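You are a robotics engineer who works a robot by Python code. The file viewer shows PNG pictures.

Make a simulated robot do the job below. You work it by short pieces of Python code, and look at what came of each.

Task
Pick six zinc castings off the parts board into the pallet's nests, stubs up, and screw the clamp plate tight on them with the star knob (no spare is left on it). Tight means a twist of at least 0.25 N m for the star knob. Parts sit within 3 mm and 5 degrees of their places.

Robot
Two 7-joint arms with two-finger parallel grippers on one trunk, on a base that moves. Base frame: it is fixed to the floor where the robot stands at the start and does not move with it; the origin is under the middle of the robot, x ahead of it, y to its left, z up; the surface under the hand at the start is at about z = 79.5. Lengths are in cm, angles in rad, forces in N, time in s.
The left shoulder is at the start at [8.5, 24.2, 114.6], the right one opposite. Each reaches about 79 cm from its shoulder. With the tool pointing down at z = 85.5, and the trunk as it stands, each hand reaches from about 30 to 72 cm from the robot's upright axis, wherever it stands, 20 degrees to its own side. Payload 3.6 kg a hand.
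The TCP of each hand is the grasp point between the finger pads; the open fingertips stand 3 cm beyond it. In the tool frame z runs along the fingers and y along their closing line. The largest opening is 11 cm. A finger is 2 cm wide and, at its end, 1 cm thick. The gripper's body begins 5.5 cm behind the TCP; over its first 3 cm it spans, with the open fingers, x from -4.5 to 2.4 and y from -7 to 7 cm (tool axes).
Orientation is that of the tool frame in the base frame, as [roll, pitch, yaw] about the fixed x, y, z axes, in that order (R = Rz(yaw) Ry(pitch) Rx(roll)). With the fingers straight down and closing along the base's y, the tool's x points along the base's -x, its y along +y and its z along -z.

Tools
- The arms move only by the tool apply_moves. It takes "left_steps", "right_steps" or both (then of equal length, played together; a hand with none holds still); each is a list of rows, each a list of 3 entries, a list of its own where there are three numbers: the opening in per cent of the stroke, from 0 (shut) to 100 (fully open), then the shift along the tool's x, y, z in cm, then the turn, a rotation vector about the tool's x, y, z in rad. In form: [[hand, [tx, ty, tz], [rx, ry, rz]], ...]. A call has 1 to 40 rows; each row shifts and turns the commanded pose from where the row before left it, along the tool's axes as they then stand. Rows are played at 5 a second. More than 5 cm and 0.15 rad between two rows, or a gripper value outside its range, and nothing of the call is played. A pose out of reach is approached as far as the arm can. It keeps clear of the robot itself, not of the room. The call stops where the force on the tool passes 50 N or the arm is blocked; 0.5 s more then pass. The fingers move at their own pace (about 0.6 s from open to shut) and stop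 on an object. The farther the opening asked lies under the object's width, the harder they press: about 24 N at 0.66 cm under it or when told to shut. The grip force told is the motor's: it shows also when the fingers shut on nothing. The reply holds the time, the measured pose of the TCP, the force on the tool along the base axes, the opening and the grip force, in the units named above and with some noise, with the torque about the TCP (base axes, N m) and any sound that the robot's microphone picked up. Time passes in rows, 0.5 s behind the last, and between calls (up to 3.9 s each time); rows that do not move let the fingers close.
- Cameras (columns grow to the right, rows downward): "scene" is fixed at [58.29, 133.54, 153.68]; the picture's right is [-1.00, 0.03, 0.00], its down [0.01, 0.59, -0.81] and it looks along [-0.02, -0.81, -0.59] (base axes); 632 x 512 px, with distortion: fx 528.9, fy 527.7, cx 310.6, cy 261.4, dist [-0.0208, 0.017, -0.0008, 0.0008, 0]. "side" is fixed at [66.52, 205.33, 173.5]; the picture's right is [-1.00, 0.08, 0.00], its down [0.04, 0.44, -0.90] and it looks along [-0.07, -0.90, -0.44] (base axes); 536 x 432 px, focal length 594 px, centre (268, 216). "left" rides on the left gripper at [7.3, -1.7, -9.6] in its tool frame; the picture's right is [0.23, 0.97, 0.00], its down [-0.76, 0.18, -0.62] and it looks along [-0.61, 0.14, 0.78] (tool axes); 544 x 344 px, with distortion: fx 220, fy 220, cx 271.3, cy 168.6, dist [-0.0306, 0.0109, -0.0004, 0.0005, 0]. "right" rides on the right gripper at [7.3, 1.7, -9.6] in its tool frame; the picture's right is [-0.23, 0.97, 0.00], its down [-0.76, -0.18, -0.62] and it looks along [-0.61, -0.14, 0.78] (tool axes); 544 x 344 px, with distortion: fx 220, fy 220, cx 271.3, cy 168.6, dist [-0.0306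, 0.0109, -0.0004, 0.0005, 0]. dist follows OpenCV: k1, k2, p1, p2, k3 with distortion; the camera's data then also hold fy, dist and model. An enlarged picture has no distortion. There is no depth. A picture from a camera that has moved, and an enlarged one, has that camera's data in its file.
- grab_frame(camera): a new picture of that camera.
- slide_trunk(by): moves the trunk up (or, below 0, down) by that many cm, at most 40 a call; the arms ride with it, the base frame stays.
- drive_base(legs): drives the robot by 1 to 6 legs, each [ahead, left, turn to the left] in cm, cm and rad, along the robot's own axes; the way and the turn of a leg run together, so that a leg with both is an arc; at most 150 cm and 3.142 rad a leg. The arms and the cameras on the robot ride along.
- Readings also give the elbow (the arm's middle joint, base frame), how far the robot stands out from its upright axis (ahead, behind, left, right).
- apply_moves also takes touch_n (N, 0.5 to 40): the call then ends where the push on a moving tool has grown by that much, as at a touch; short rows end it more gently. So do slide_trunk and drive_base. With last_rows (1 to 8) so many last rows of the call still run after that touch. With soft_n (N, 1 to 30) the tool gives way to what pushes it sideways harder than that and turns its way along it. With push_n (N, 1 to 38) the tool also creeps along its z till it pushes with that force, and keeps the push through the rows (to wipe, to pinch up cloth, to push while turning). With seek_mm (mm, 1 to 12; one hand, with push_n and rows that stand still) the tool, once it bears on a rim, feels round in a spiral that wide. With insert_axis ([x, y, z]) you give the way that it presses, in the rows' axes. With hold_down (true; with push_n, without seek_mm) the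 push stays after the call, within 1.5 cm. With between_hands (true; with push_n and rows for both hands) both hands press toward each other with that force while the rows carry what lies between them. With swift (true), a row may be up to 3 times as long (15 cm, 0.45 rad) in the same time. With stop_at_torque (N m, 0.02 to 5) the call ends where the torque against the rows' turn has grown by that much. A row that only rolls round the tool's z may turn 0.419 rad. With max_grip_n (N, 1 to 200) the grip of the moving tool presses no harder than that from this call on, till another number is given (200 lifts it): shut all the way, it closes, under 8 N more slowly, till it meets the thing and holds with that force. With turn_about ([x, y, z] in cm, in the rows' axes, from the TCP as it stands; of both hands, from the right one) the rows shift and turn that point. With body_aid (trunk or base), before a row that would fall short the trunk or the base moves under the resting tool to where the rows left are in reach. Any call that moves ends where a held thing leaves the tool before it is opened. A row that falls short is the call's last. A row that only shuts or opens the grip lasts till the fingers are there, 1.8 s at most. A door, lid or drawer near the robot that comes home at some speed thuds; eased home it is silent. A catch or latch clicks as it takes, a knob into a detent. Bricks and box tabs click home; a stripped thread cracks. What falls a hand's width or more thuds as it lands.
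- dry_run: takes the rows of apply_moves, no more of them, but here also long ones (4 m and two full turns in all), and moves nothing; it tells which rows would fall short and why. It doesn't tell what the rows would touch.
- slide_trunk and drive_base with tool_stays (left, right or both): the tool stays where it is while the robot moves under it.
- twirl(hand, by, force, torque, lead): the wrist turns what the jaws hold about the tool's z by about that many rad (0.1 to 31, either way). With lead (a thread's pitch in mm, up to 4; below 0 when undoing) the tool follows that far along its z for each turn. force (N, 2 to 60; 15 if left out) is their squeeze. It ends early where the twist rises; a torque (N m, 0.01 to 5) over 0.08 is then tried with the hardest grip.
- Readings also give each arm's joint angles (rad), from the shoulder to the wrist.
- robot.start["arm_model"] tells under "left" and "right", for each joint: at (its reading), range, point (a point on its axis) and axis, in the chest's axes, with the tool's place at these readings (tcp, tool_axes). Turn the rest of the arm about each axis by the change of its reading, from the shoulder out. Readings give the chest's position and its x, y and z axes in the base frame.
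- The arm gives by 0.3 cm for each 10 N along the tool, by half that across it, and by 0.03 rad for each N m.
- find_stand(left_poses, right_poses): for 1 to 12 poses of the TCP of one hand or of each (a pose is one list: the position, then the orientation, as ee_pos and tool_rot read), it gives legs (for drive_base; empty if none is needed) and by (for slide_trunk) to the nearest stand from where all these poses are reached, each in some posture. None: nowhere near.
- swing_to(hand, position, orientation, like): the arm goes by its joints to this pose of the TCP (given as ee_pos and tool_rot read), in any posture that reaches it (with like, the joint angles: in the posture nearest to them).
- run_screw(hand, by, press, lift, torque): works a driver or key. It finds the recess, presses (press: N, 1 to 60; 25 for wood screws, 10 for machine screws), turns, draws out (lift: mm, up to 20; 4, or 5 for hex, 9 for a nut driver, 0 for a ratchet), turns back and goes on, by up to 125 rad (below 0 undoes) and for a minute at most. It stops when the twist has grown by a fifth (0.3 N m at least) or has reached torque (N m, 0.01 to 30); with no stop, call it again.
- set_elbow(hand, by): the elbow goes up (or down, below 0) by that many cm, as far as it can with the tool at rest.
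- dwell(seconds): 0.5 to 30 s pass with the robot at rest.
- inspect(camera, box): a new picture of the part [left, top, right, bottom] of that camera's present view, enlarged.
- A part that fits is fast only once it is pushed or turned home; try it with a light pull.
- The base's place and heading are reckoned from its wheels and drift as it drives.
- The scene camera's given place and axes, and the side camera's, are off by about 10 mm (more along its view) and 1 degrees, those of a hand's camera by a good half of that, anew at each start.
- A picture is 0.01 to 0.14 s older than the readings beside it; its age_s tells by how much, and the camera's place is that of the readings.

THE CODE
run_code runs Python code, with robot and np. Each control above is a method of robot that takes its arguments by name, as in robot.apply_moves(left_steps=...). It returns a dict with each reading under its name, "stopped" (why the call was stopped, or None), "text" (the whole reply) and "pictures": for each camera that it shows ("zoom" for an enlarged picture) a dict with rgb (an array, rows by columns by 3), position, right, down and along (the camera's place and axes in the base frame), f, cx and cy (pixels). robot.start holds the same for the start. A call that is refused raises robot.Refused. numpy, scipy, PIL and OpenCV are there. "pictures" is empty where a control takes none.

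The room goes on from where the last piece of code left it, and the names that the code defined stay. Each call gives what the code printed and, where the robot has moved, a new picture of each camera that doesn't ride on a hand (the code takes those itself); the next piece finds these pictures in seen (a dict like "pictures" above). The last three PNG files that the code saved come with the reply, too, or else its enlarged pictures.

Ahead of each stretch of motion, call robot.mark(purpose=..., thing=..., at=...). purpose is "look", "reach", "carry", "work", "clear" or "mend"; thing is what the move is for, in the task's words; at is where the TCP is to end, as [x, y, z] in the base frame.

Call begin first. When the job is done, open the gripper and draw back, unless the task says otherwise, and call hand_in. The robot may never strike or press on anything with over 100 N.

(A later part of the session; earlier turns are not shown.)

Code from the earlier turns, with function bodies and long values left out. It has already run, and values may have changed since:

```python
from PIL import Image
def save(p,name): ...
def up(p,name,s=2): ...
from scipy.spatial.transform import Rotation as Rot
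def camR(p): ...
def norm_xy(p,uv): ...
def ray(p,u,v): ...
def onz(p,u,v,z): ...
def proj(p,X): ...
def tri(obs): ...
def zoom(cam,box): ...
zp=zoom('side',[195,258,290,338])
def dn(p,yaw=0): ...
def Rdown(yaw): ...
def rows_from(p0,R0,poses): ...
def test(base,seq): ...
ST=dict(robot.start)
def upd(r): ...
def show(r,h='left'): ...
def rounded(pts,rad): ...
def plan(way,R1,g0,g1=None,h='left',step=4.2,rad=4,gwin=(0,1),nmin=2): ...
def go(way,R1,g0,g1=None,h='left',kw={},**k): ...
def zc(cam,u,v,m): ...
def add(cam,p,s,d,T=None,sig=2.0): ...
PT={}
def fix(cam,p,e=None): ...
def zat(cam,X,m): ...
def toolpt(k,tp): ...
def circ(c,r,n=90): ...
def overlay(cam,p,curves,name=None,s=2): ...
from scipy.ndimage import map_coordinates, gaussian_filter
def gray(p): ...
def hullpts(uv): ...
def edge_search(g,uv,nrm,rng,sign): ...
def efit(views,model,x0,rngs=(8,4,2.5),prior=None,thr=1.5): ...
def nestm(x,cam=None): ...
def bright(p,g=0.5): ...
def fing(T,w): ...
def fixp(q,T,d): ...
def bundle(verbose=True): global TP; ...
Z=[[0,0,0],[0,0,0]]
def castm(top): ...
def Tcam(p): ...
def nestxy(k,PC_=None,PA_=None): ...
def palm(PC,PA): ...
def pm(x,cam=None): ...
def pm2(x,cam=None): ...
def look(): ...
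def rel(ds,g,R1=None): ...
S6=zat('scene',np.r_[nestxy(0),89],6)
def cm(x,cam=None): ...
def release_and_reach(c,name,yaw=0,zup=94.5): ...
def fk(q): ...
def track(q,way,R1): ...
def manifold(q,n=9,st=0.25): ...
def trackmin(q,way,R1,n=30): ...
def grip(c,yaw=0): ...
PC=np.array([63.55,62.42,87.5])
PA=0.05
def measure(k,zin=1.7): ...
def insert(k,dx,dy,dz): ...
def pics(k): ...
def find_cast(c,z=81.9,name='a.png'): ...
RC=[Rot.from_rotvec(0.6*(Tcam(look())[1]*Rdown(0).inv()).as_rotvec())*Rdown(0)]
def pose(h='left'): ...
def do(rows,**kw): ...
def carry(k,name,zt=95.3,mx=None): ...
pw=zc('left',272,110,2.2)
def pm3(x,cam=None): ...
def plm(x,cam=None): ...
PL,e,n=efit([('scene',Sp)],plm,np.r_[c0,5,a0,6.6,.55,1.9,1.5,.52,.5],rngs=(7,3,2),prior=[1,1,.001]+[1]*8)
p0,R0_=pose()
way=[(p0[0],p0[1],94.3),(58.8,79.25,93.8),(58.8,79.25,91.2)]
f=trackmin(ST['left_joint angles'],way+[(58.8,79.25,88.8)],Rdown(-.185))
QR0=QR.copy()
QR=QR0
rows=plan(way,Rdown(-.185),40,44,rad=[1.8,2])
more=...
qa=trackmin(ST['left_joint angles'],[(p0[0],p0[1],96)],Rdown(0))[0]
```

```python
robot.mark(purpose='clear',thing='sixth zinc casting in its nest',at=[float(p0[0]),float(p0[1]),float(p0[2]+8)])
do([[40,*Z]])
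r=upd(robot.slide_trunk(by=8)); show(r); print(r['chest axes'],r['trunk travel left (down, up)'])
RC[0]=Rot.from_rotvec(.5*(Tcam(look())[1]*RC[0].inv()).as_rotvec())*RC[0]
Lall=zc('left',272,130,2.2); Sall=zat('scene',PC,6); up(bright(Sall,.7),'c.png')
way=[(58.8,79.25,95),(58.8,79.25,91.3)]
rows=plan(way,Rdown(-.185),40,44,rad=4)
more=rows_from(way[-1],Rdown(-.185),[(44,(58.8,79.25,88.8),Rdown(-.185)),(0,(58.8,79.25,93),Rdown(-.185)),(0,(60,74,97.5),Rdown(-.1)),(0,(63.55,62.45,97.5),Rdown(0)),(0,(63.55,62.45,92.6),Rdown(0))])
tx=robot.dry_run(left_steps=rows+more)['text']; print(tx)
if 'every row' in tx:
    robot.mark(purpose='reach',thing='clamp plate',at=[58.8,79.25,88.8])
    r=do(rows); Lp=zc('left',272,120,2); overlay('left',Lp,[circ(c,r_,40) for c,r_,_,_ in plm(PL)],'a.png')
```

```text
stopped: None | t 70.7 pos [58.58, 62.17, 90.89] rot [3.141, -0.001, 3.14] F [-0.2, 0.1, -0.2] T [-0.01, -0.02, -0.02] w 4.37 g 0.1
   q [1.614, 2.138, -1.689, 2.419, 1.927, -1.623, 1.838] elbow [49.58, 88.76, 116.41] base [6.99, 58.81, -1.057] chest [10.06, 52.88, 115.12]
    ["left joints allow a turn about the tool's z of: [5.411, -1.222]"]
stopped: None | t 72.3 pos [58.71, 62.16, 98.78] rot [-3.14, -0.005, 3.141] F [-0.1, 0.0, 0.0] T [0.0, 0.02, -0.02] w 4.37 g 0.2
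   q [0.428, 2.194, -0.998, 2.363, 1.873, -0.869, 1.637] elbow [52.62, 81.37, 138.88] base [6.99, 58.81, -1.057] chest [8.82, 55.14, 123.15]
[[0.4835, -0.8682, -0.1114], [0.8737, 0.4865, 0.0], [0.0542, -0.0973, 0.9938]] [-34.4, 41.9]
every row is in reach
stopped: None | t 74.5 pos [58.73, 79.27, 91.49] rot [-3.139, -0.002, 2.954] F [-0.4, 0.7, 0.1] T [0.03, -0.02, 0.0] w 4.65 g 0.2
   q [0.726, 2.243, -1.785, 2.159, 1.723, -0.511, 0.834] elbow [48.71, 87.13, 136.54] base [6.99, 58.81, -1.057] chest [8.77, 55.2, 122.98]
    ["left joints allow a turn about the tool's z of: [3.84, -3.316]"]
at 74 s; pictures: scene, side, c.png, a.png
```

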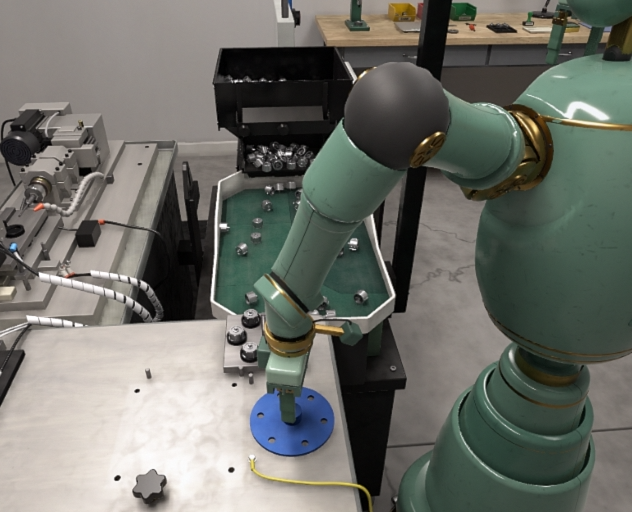

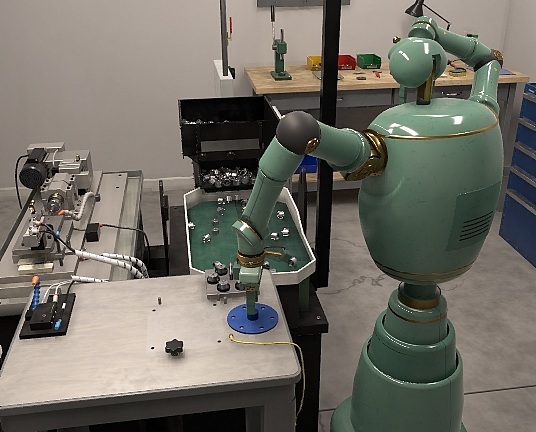

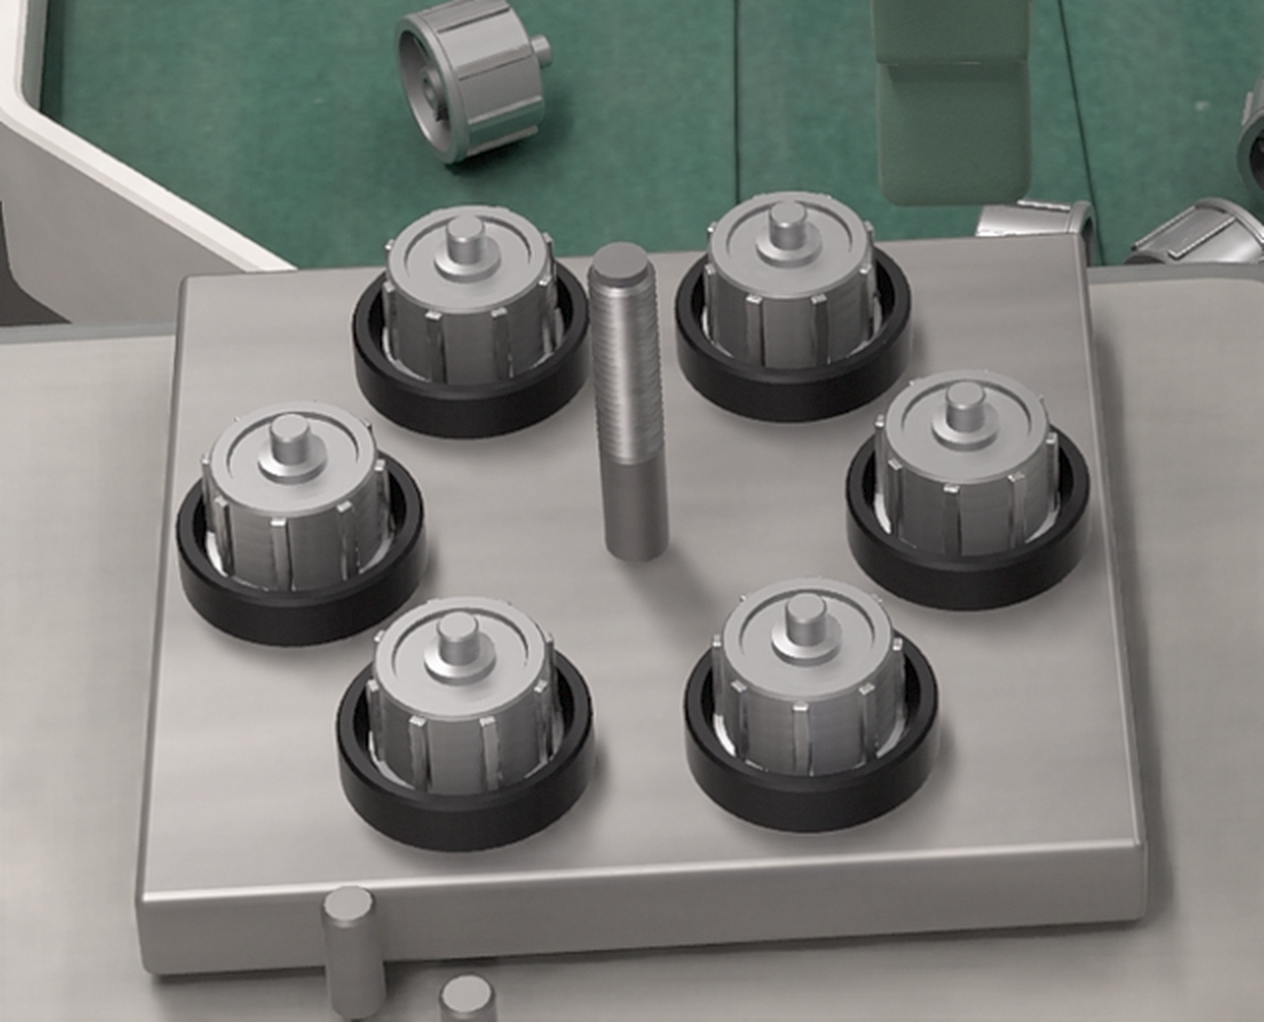

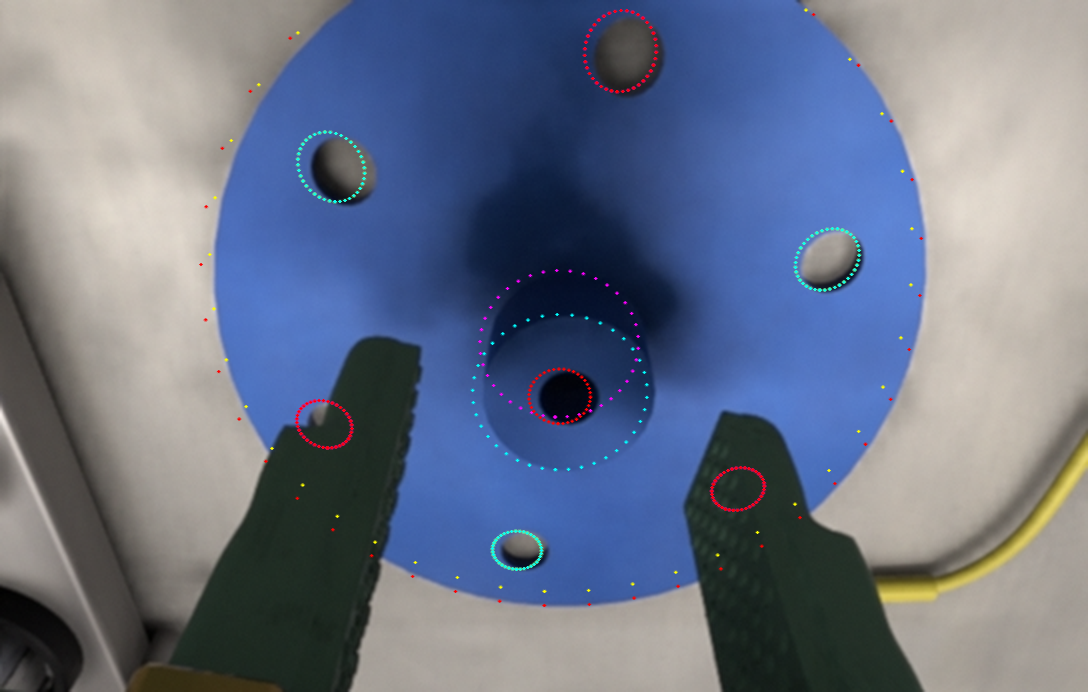

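```python
sc=5/4.972; PD=dict(ro=6.551*sc,rh=.546*sc,hh=1.884*sc,rb=1.485*sc,rc=.525*sc,th=.496*sc)
def plh(x,cam=None):
    c=np.array(x[:3]); out=[(c,x[4],'all',0),(c+[0,0,x[5]],PD['rc'],'all',1)]
    for k in range(6):
        h=c+5*np.array([np.cos(x[3]+k*np.pi/3),np.sin(x[3]+k*np.pi/3),0]); out+=[(h,PD['rh'],'far',1)]
    return out
def blue(p):
    q=dict(p); a=p['rgb'].astype(float); q['g']=gaussian_filter(a[...,2]-a[...,0],.6); return q
xl,e,n=efit([('left',blue(Lp))],plh,[58.78,79.35,85.4,-.137,PD['ro'],PD['hh']],rngs=(6,3,2),thr=3,prior=[1,1,1,1,.002,.002]); print(xl,e,n,'hand',Tcam(Lp)[0])
overlay('left',Lp,[circ(c,r_,40) for c,r_,_,_ in plh(xl)],'a.png')
assert e<.6 and abs(xl[2]-85.4)<.25
r=do(plan([(xl[0]-.05,xl[1],xl[2]+3.45)],Rdown(-.185),44,step=1.3)+[[0,*Z]],max_grip_n=40)
Lp2=zc('left',272,110,1.7); xl2,e,n=efit([('left',blue(Lp2))],plh,xl,rngs=(6,3,2),thr=3,prior=[1,1,1,1,.002,.002]); T=Tcam(Lp2); print(xl2,e,n,'in hand',T[1].inv().apply(xl2[:3]-T[0]))
overlay('left',Lp2,[circ(c,r_,40) for c,r_,_,_ in plh(xl2)],'b.png'); up(zat('scene',xl2[:3],6),'c.png')
```

```text
[58.851 79.384 85.249 -0.135  6.588  1.895] 0.2812207370668373 267 hand [58.728 79.24  91.439]
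stopped: None | t 76.7 pos [58.7, 79.44, 88.71] rot [-3.139, -0.003, 2.952] F [0.4, 0.5, -0.2] T [-0.01, -0.03, 0.02] w 2.93 g 23.9
   q [0.724, 2.155, -1.841, 2.11, 1.611, -0.443, 0.904] elbow [50.88, 86.8, 134.23] base [6.99, 58.81, -1.057] chest [8.78, 55.2, 122.98]
    ["left joints allow a turn about the tool's z of: [3.84, -2.094]"]
[58.902 79.489 85.367 -0.135  6.589  1.895] 0.27834401770534895 307 in hand [-0.066  0.018  3.42 ]
at 77 s; pictures: scene, side, a.png, b.png, c.png
```

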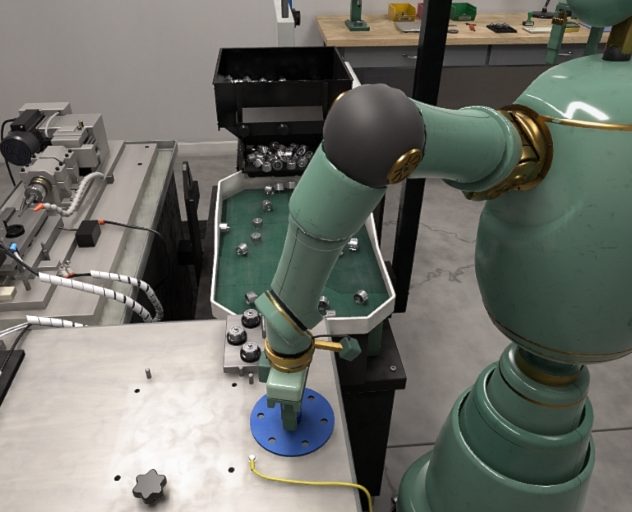

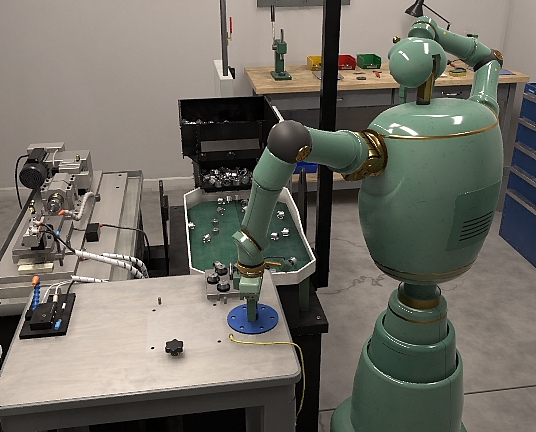

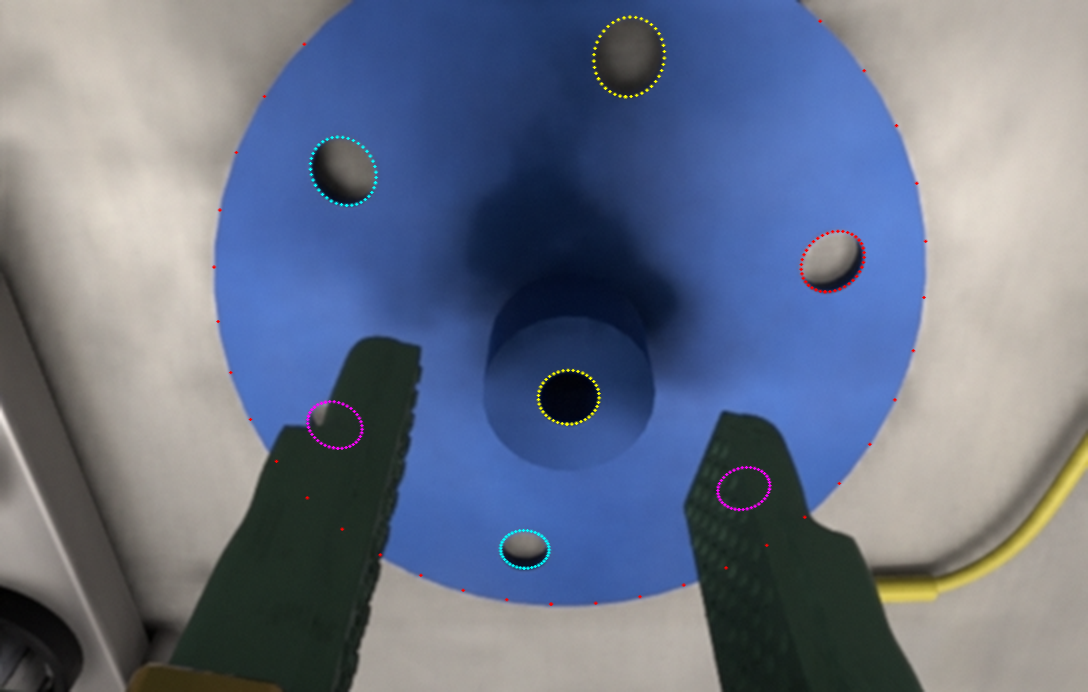

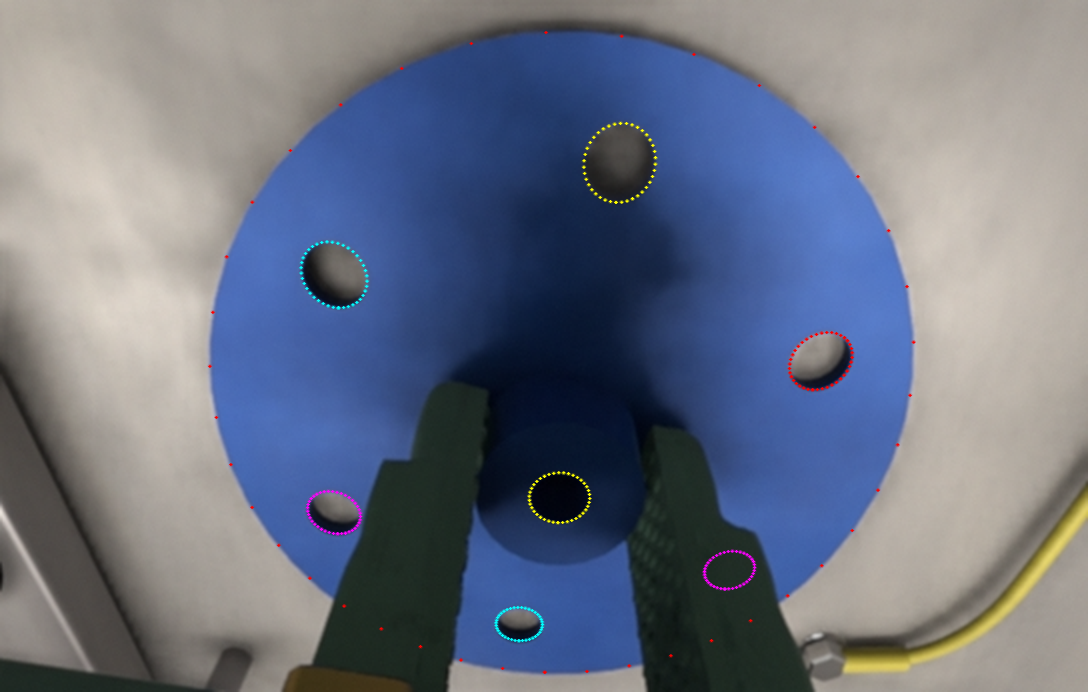

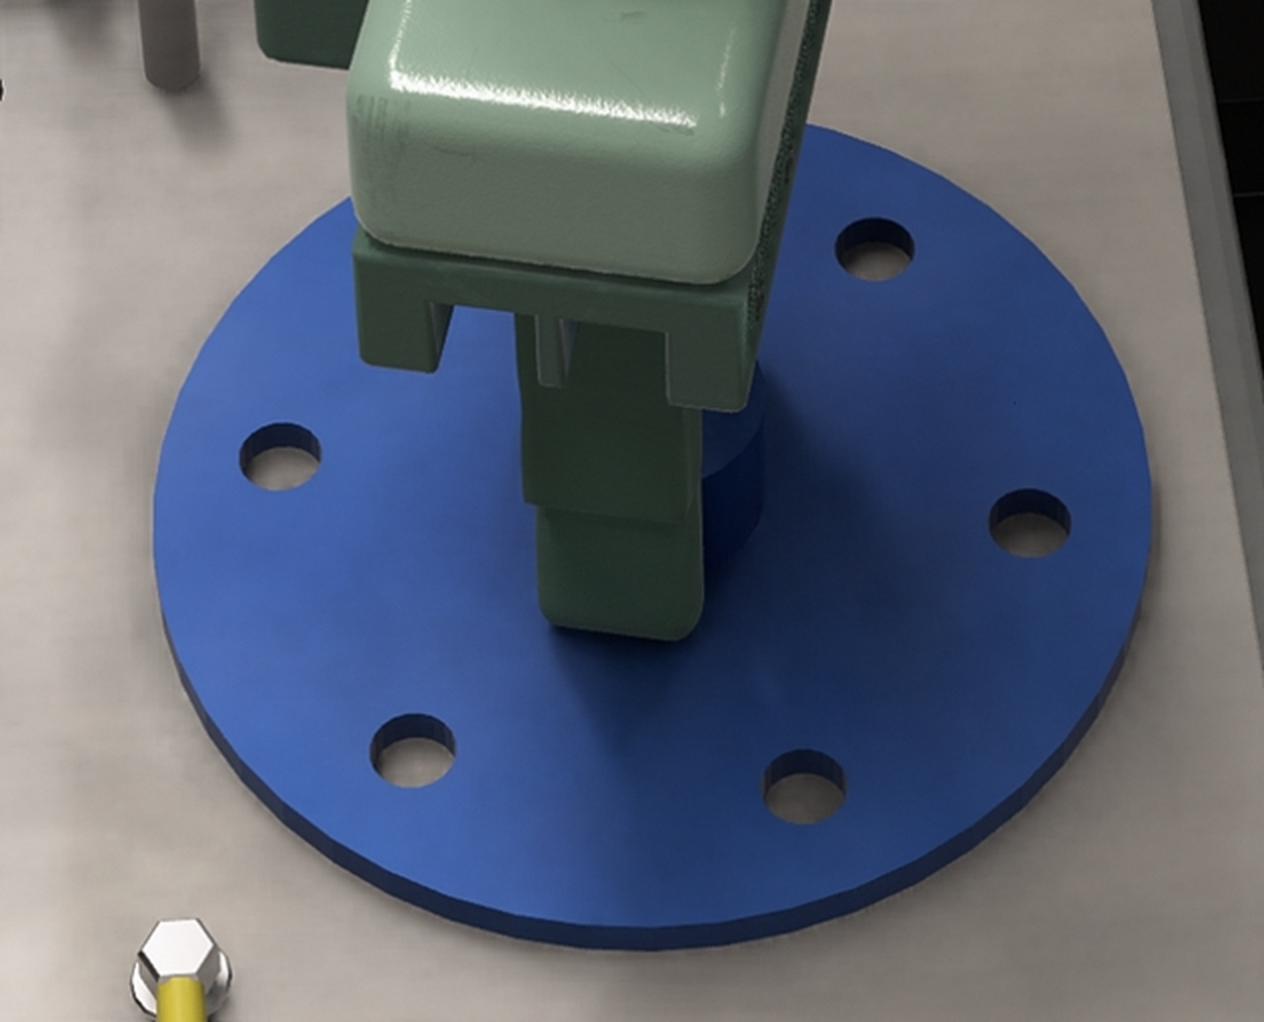

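```python
p0=pose()[0]; t=np.array([63.5,62.45])
robot.mark(purpose='carry',thing='clamp plate onto the stud and castings',at=[63.5,62.45,92.7])
r=do(plan([(p0[0],p0[1],98.0),(t[0],t[1],97.9),(t[0],t[1],97.0)],Rdown(0),0,rad=[3.5,1.5],step=3.5))
Lh=zc('left',272,110,1.5); xl3,e,n=efit([('left',blue(Lh))],plh,np.r_[Tcam(Lh)[0]+[.06,0,-3.42],.05,6.589,1.895],rngs=(6,3,2),thr=3,prior=[1,1,1,1,.002,.002]); T=Tcam(Lh); print(xl3,e,n,'in hand',T[1].inv().apply(xl3[:3]-T[0]),'hand',T[0])
overlay('left',Lh,[circ(c,r_,40) for c,r_,_,_ in plh(xl3)],'a.png'); Sh=zat('scene',[63.5,62.4,90],5.3); up(bright(Sh,.7),'b.png'); up(Lall,'c.png')
```

```text
stopped: None | t 79.2 pos [63.49, 62.5, 96.85] rot [-3.139, -0.005, 3.137] F [-0.1, 0.5, -1.2] T [0.02, 0.01, 0.01] w 2.93 g 24.0
   q [0.328, 2.124, -0.96, 2.166, 1.965, -0.843, 1.459] elbow [54.13, 79.96, 137.3] base [6.99, 58.81, -1.057] chest [8.78, 55.19, 123.01]
    ["left joints allow a turn about the tool's z of: [4.538, -2.443]"]
[63.449 62.459 93.574  0.05   6.59   1.895] 0.4899806677747332 308 in hand [-0.074  0.02   3.434] hand [63.38  62.441 97.007]
at 79 s; pictures: scene, side, a.png, b.png, c.png
```

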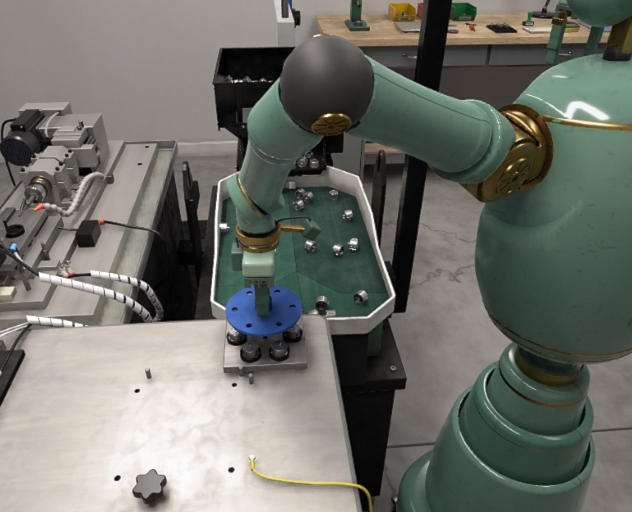

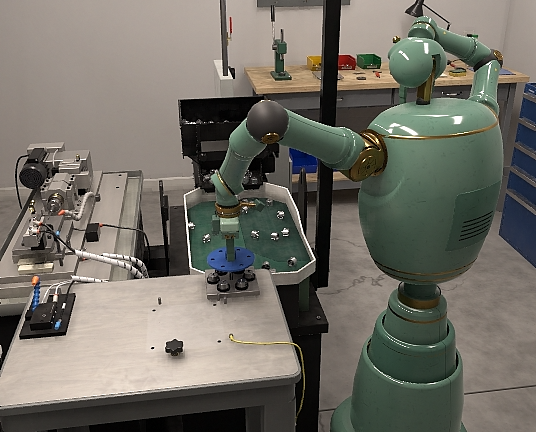

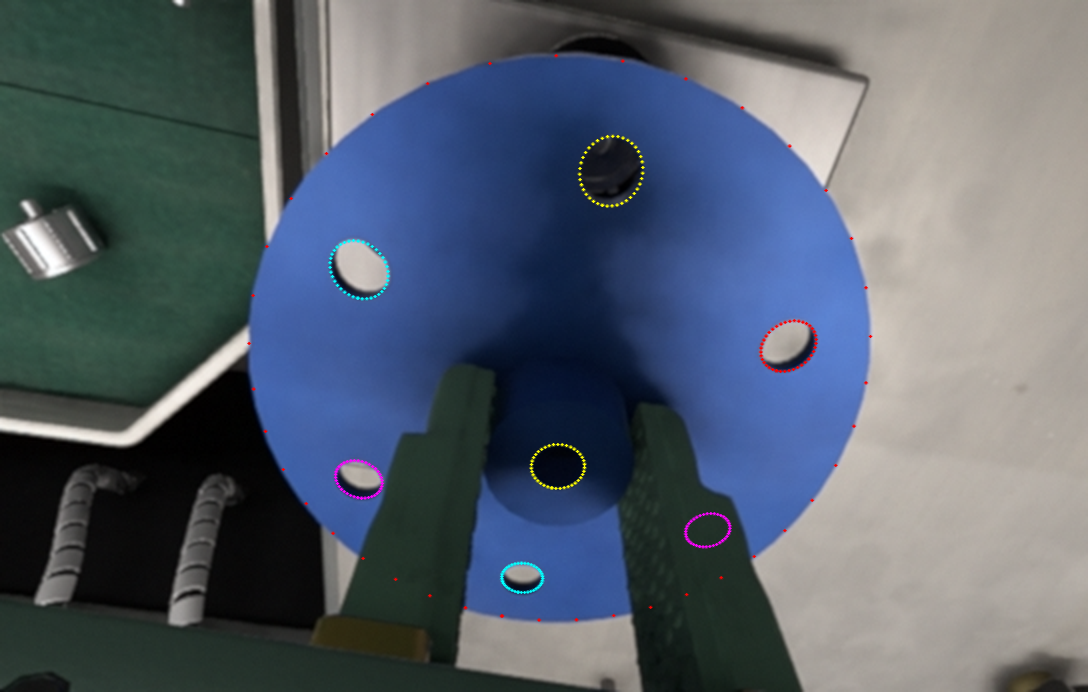

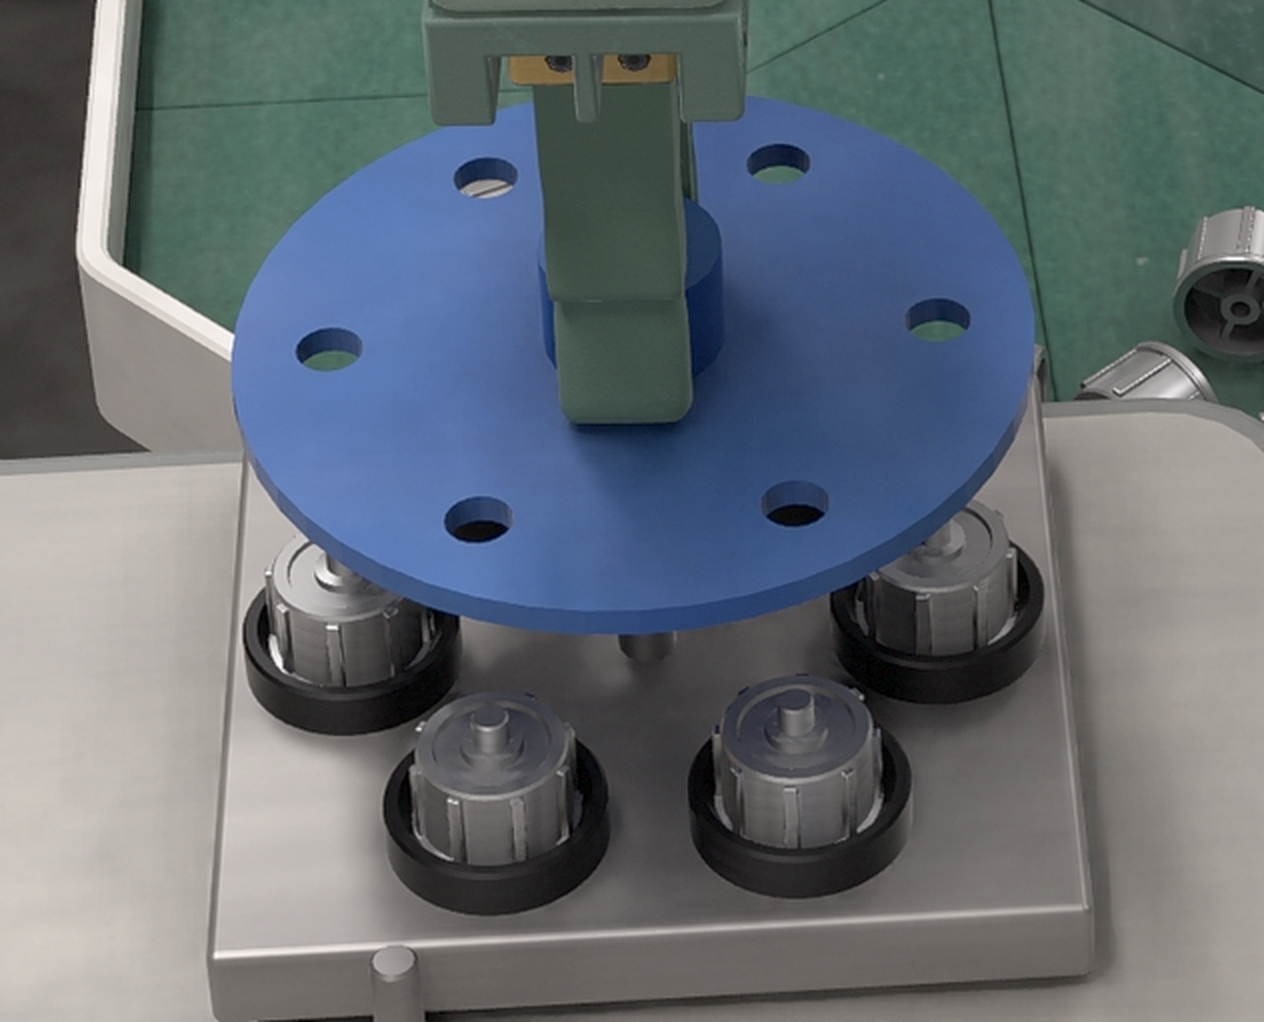

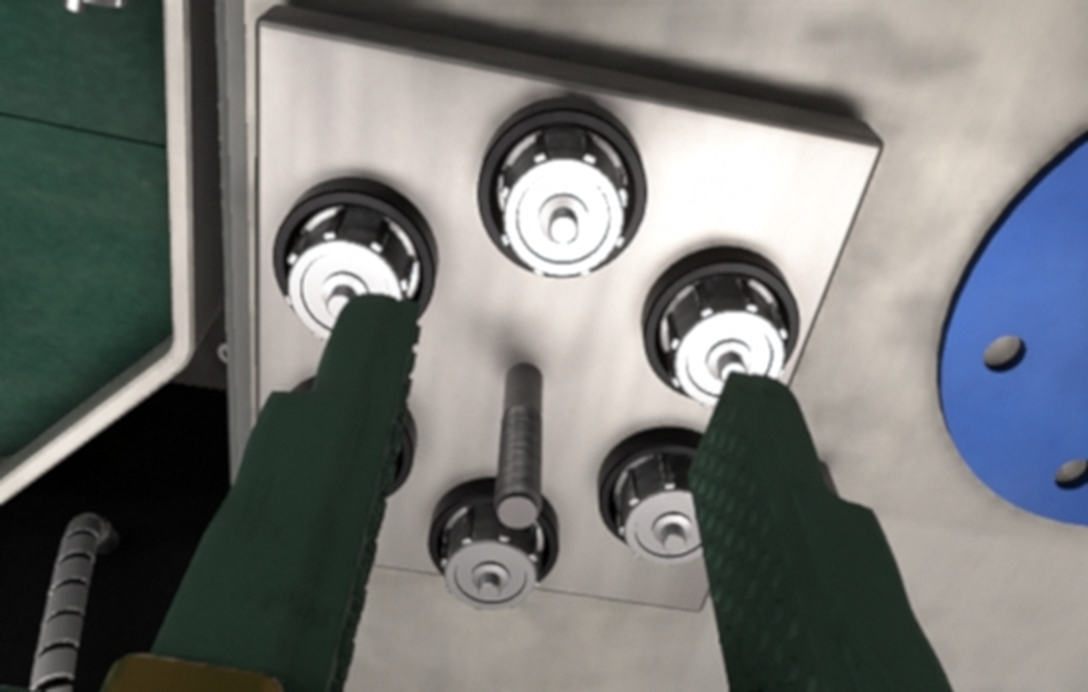

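```python
def pallet_edges(p,z,segs,c=np.array([63.55,62.42]),a=0.05):
    f=fix('left',p); g=gray(p); ex=np.array([np.cos(a),np.sin(a),0]); ey=np.array([-np.sin(a),np.cos(a),0]); C=np.r_[c,z]; out={}
    for nm,(n,tdir,d0,rng) in dict(ym=(-ey,ex,6.7,segs[0]),yp=(ey,ex,6.55,segs[1]),xm=(-ex,ey,7.15,segs[2])).items():
        ds=np.arange(-.45,.45,.01)+d0; prof=[]
        for s in np.linspace(*rng,20):
            uv=proj(f,C+s*tdir+ds[:,None]*n); prof.append(map_coordinates(g,[uv[:,1]-.5,uv[:,0]-.5],order=1))
        pr=np.mean(prof,0); out[nm]=round(float(ds[np.argmin(gaussian_filter(np.gradient(pr),2))]),3)
    return out
Lh2=zc('left',285,60,2.3)
for z in (86.55,86.65,86.75):
    for nm,p in (('all',Lall),('nest3',pw),('now',Lh2)):
        o=pallet_edges(p,z,[(-6.6,-4.2),(-6.6,-4.2),(2.5,6)]); print(z,nm,o,'width',round(o['ym']+o['yp'],3),'mid',round((o['yp']-o['ym'])/2,3))
def pm3(x,cam=None): return [(np.r_[nestxy(k,x[:3],x[3]),x[2]-0.84],1.833,'near',1) for k in range(6)]
print('Lall nests',efit([('left',Lall)],pm3,np.r_[PC+[.05,0,0],PA],rngs=(6,3,2),thr=4,prior=[1,1,.001,.001]))
print('stud Lall',onz(fix('left',Lall),518/2,510/2,92.25))
def pls(x,cam=None):
    c=np.array(x[:3]); out=[(c,x[4],'far',-1),(c-[0,0,.496],x[4],'near',-1)]
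    return out
for z in (93.55,93.7):
    print('scene plate',efit([('scene',blue(Sh))],pls,[63.45,62.4,z,.05,6.551],rngs=(8,3,2),thr=3,prior=[1,1,.001,1,1]))
    H=np.array([onz(fix('scene',Sh),u/2,v/2,z) for u,v in [(329,349),(478,519),(795.5,503),(938,319),(778.5,163),(485.5,178)]]); print(H.mean(0),np.linalg.norm(H-H.mean(0),axis=1).mean(),np.arctan2(H[0,1]-H[3,1],H[0,0]-H[3,0]))
print('scene stud',onz(fix('scene',Sall),621/2,262/2,92.375),PT['stud'])
H=np.array([onz(fix('scene',Sall),u/2,v/2,89.35) for u,v in [(290,428),(458,627),(806,606),(965,394),(789,212),(466,227)]]); print('stubs',H.mean(0),np.linalg.norm(H-H.mean(0),axis=1),np.arctan2(*(H-H.mean(0))[:,1::-1].T)%(np.pi/3))
up(Lh2,'a.png')
```

```text
86.55 all {'ym': 6.68, 'yp': 6.62, 'xm': 6.91} width 13.3 mid -0.03
86.55 nest3 {'ym': 6.61, 'yp': 6.77, 'xm': 6.89} width 13.38 mid 0.08
86.55 now {'ym': 6.62, 'yp': 6.7, 'xm': 6.97} width 13.32 mid 0.04
86.65 all {'ym': 6.66, 'yp': 6.58, 'xm': 6.93} width 13.24 mid -0.04
86.65 nest3 {'ym': 6.58, 'yp': 6.71, 'xm': 6.92} width 13.29 mid 0.065
86.65 now {'ym': 6.59, 'yp': 6.66, 'xm': 6.97} width 13.25 mid 0.035
86.75 all {'ym': 6.63, 'yp': 6.54, 'xm': 6.96} width 13.17 mid -0.045
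86.75 nest3 {'ym': 6.54, 'yp': 6.66, 'xm': 6.96} width 13.2 mid 0.06
86.75 now {'ym': 6.56, 'yp': 6.62, 'xm': 6.97} width 13.18 mid 0.03
Lall nests (array([63.657, 62.406, 87.5  ,  0.05 ]), 0.24657231864383322, 170)
stud Lall [63.57  62.403 92.25 ]
scene plate (array([63.373, 62.165, 93.55 ,  0.05 ,  6.578]), 0.2506364136803051, 60)
[63.373 62.15  93.55 ] 4.988141369287185 0.04826852572013751
scene plate (array([63.359, 62.342, 93.7  ,  0.05 ,  6.561]), 0.2201129372572755, 60)
[63.359 62.328 93.7  ] 4.975431787931536 0.04826852572013845
scene stud [63.45  62.379 92.375] [63.446 62.393 92.375]
stubs [63.472 62.213 89.35 ] [4.98  5.011 4.968 4.955 4.994 4.999] [0.048 0.057 0.043 0.045 0.051 0.037]
at 79 s; pictures: a.png
```

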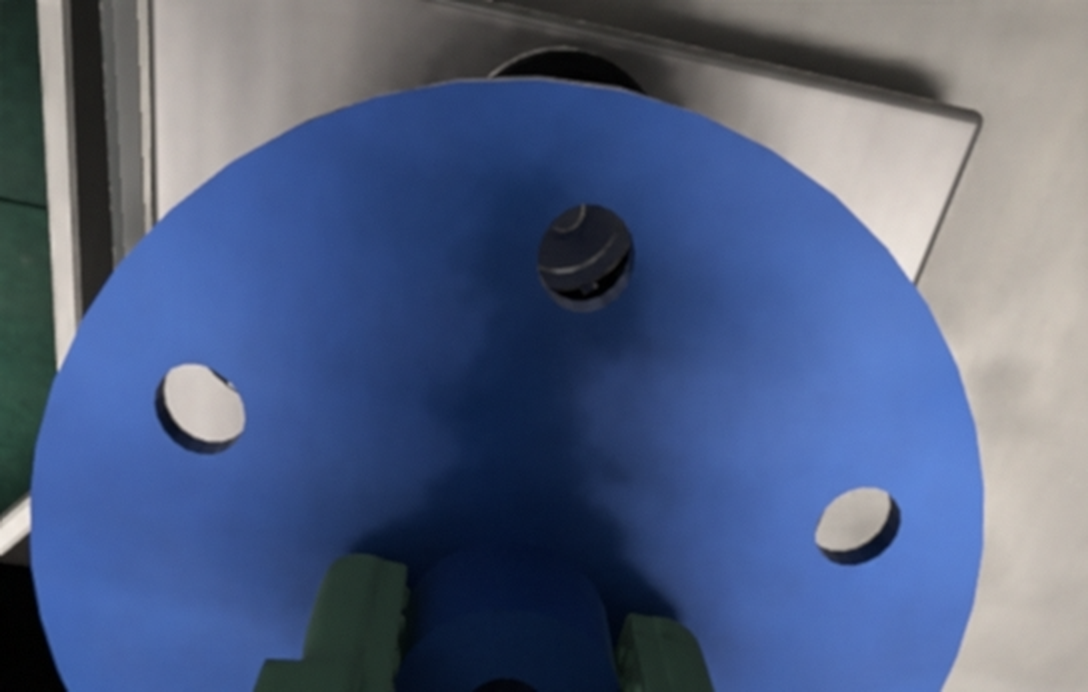

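```python
r=do(rel([(.105,.02,-.35),(0,0,-.3),(0,0,-.25),(0,0,-.3)]+[(0,0,-.48)]*5+[(0,0,-.35),(0,0,-.25),(0,0,-.15)],0,Rdown(0)),touch_n=8)
print(pose()[0]); Lh3=zc('left',272,100,1.6); up(bright(Lh3,.7),'a.png'); Sh3=zat('scene',[63.5,62.4,89],5.8); up(bright(Sh3,.7),'b.png'); up(bright(zat('side',[63.5,62.4,89],7),.7),'c.png')
```

```text
stopped: None | t 81.8 pos [63.59, 62.42, 92.59] rot [-3.141, -0.002, -3.14] F [-0.6, 0.5, 0.3] T [-0.02, -0.08, 0.04] w 2.93 g 24.2
   q [0.281, 2.0, -0.981, 2.112, 1.812, -0.806, 1.545] elbow [56.71, 79.87, 133.67] base [6.99, 58.81, -1.057] chest [8.76, 55.2, 122.98]
    ["left joints allow a turn about the tool's z of: [4.538, -2.443]"]
[63.644 62.518 92.68 ]
at 82 s; pictures: scene, side, a.png, b.png, c.png
```

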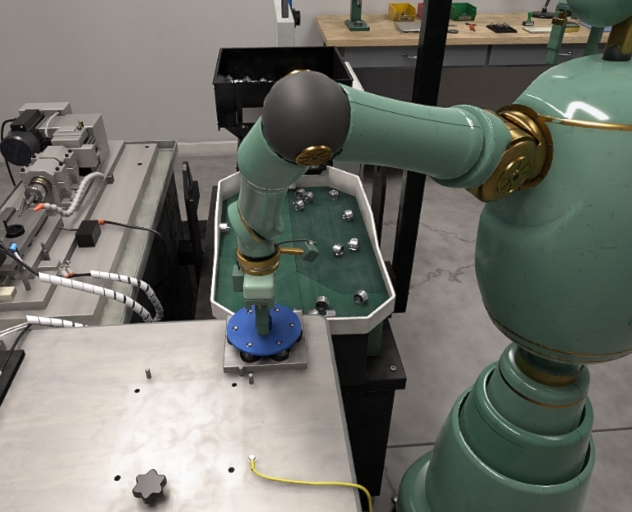

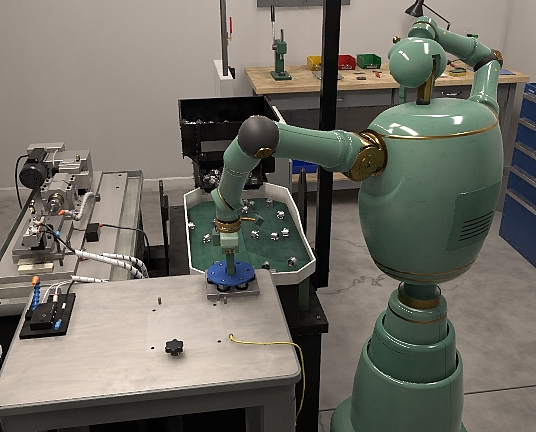

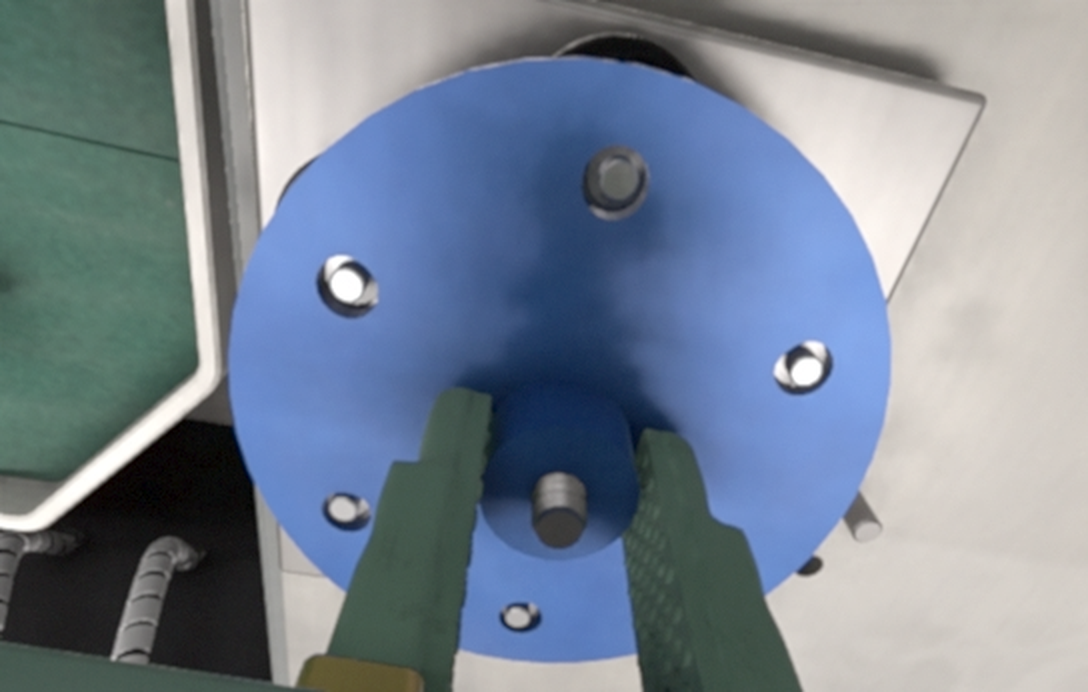

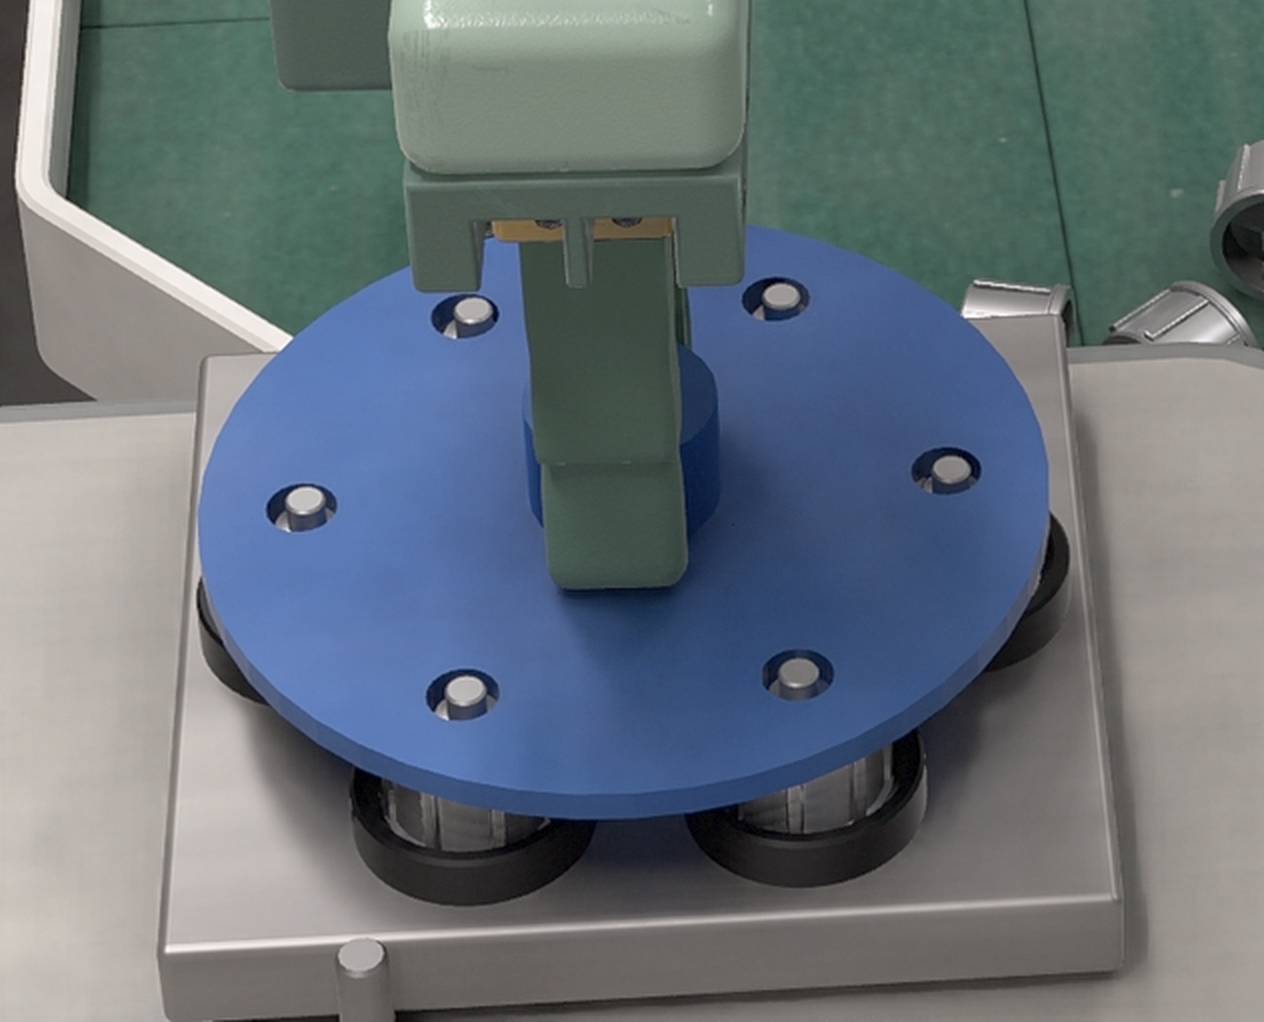

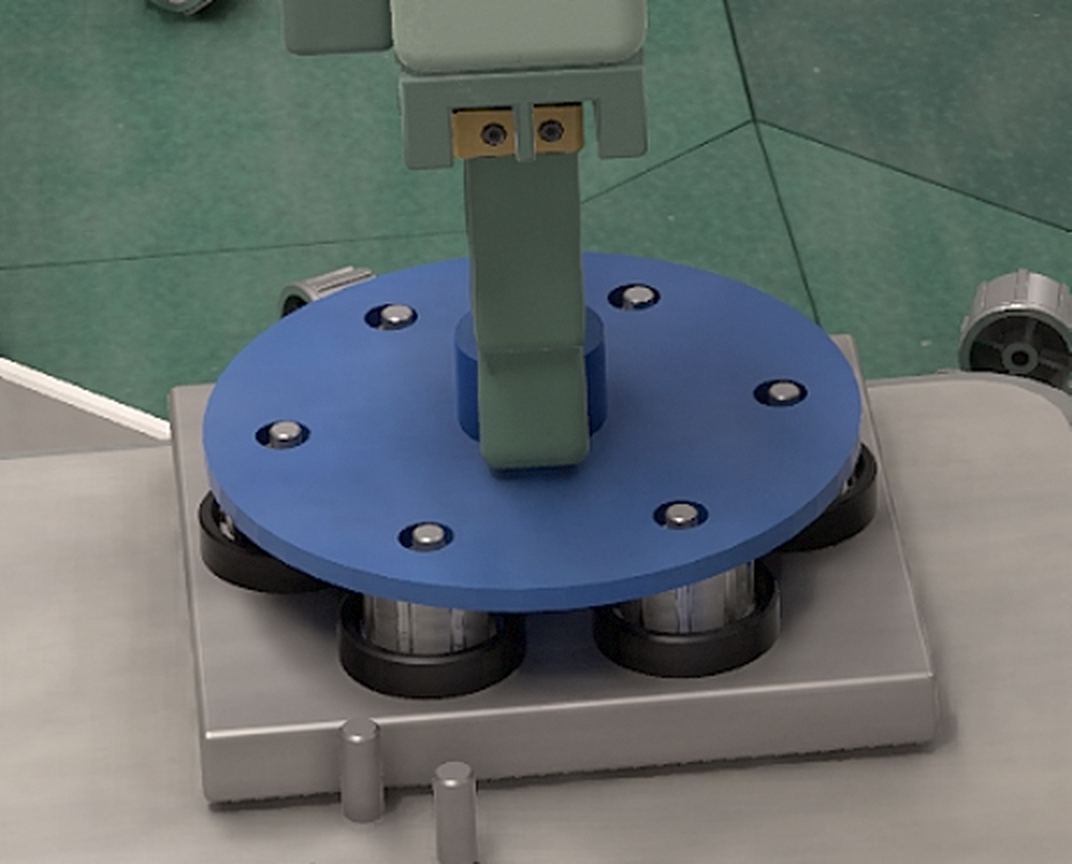

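```python
zk=zoom('scene',[115,455,185,512]); zk2=zoom('side',[150,328,200,368])
tipsS=[(345,124),(454,189),(419,328),(272,398),(160,325),(203,185)]; tipsD=[(268,118),(352,147),(345,213),(250,243),(166,211),(174,152)]
print('foot',onz(fix('side',zk2),268,305,84.95),onz(fix('side',zk2),217,275,84.95),onz(fix('side',zk2),318,272,84.95))
for z in (87.3,87.5,87.7):
  for cam,p,tp in (('scene',zk,tipsS),('side',zk2,tipsD)):
    H=np.array([onz(fix(cam,p),u,v,z) for u,v in tp]); c=H.mean(0); a=np.angle(np.mean(np.exp(6j*np.arctan2(*(H-c)[:,1::-1].T))))/6
    print(cam,c,np.linalg.norm(H-c,axis=1).mean().round(2),'lobe angle',round(a,3))
for cam,p in (('scene',Sall),('scene',S6),('side',zp)):
    zs=np.arange(88.8,91.8,.01); uv=proj(fix(cam,p),np.array([[63.45,62.86,z] for z in zs])); I=map_coordinates(p['rgb'].astype(float).mean(2),[uv[:,1]-.5,uv[:,0]-.5],order=1); I-=gaussian_filter(I,15)
    ps=np.arange(.08,.3,.002); print('pitch',ps[np.argmax([abs(np.sum(I*np.exp(2j*np.pi*zs/q))) for q in ps])])
im=Image.new('RGB',(1200,520)); im.paste(Image.fromarray(zk['rgb']),(0,0)); im.paste(Image.fromarray(zk2['rgb']),(640,0)); im.save('zk.png')
```

```text
foot [77.835 92.152 84.95 ] [78.994 90.993 84.95 ] [76.796 91.124 84.95 ]
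scene [77.901 90.941 87.3  ] 2.25 lobe angle 0.485
side [77.909 90.847 87.3  ] 2.22 lobe angle 0.458
scene [77.839 91.067 87.5  ] 2.24 lobe angle 0.485
side [77.882 91.114 87.5  ] 2.21 lobe angle 0.458
scene [77.778 91.194 87.7  ] 2.24 lobe angle 0.485
side [77.854 91.381 87.7  ] 2.21 lobe angle 0.458
pitch 0.15400000000000008
pitch 0.24600000000000016
pitch 0.2860000000000002
at 82 s; pictures: zk.png
```

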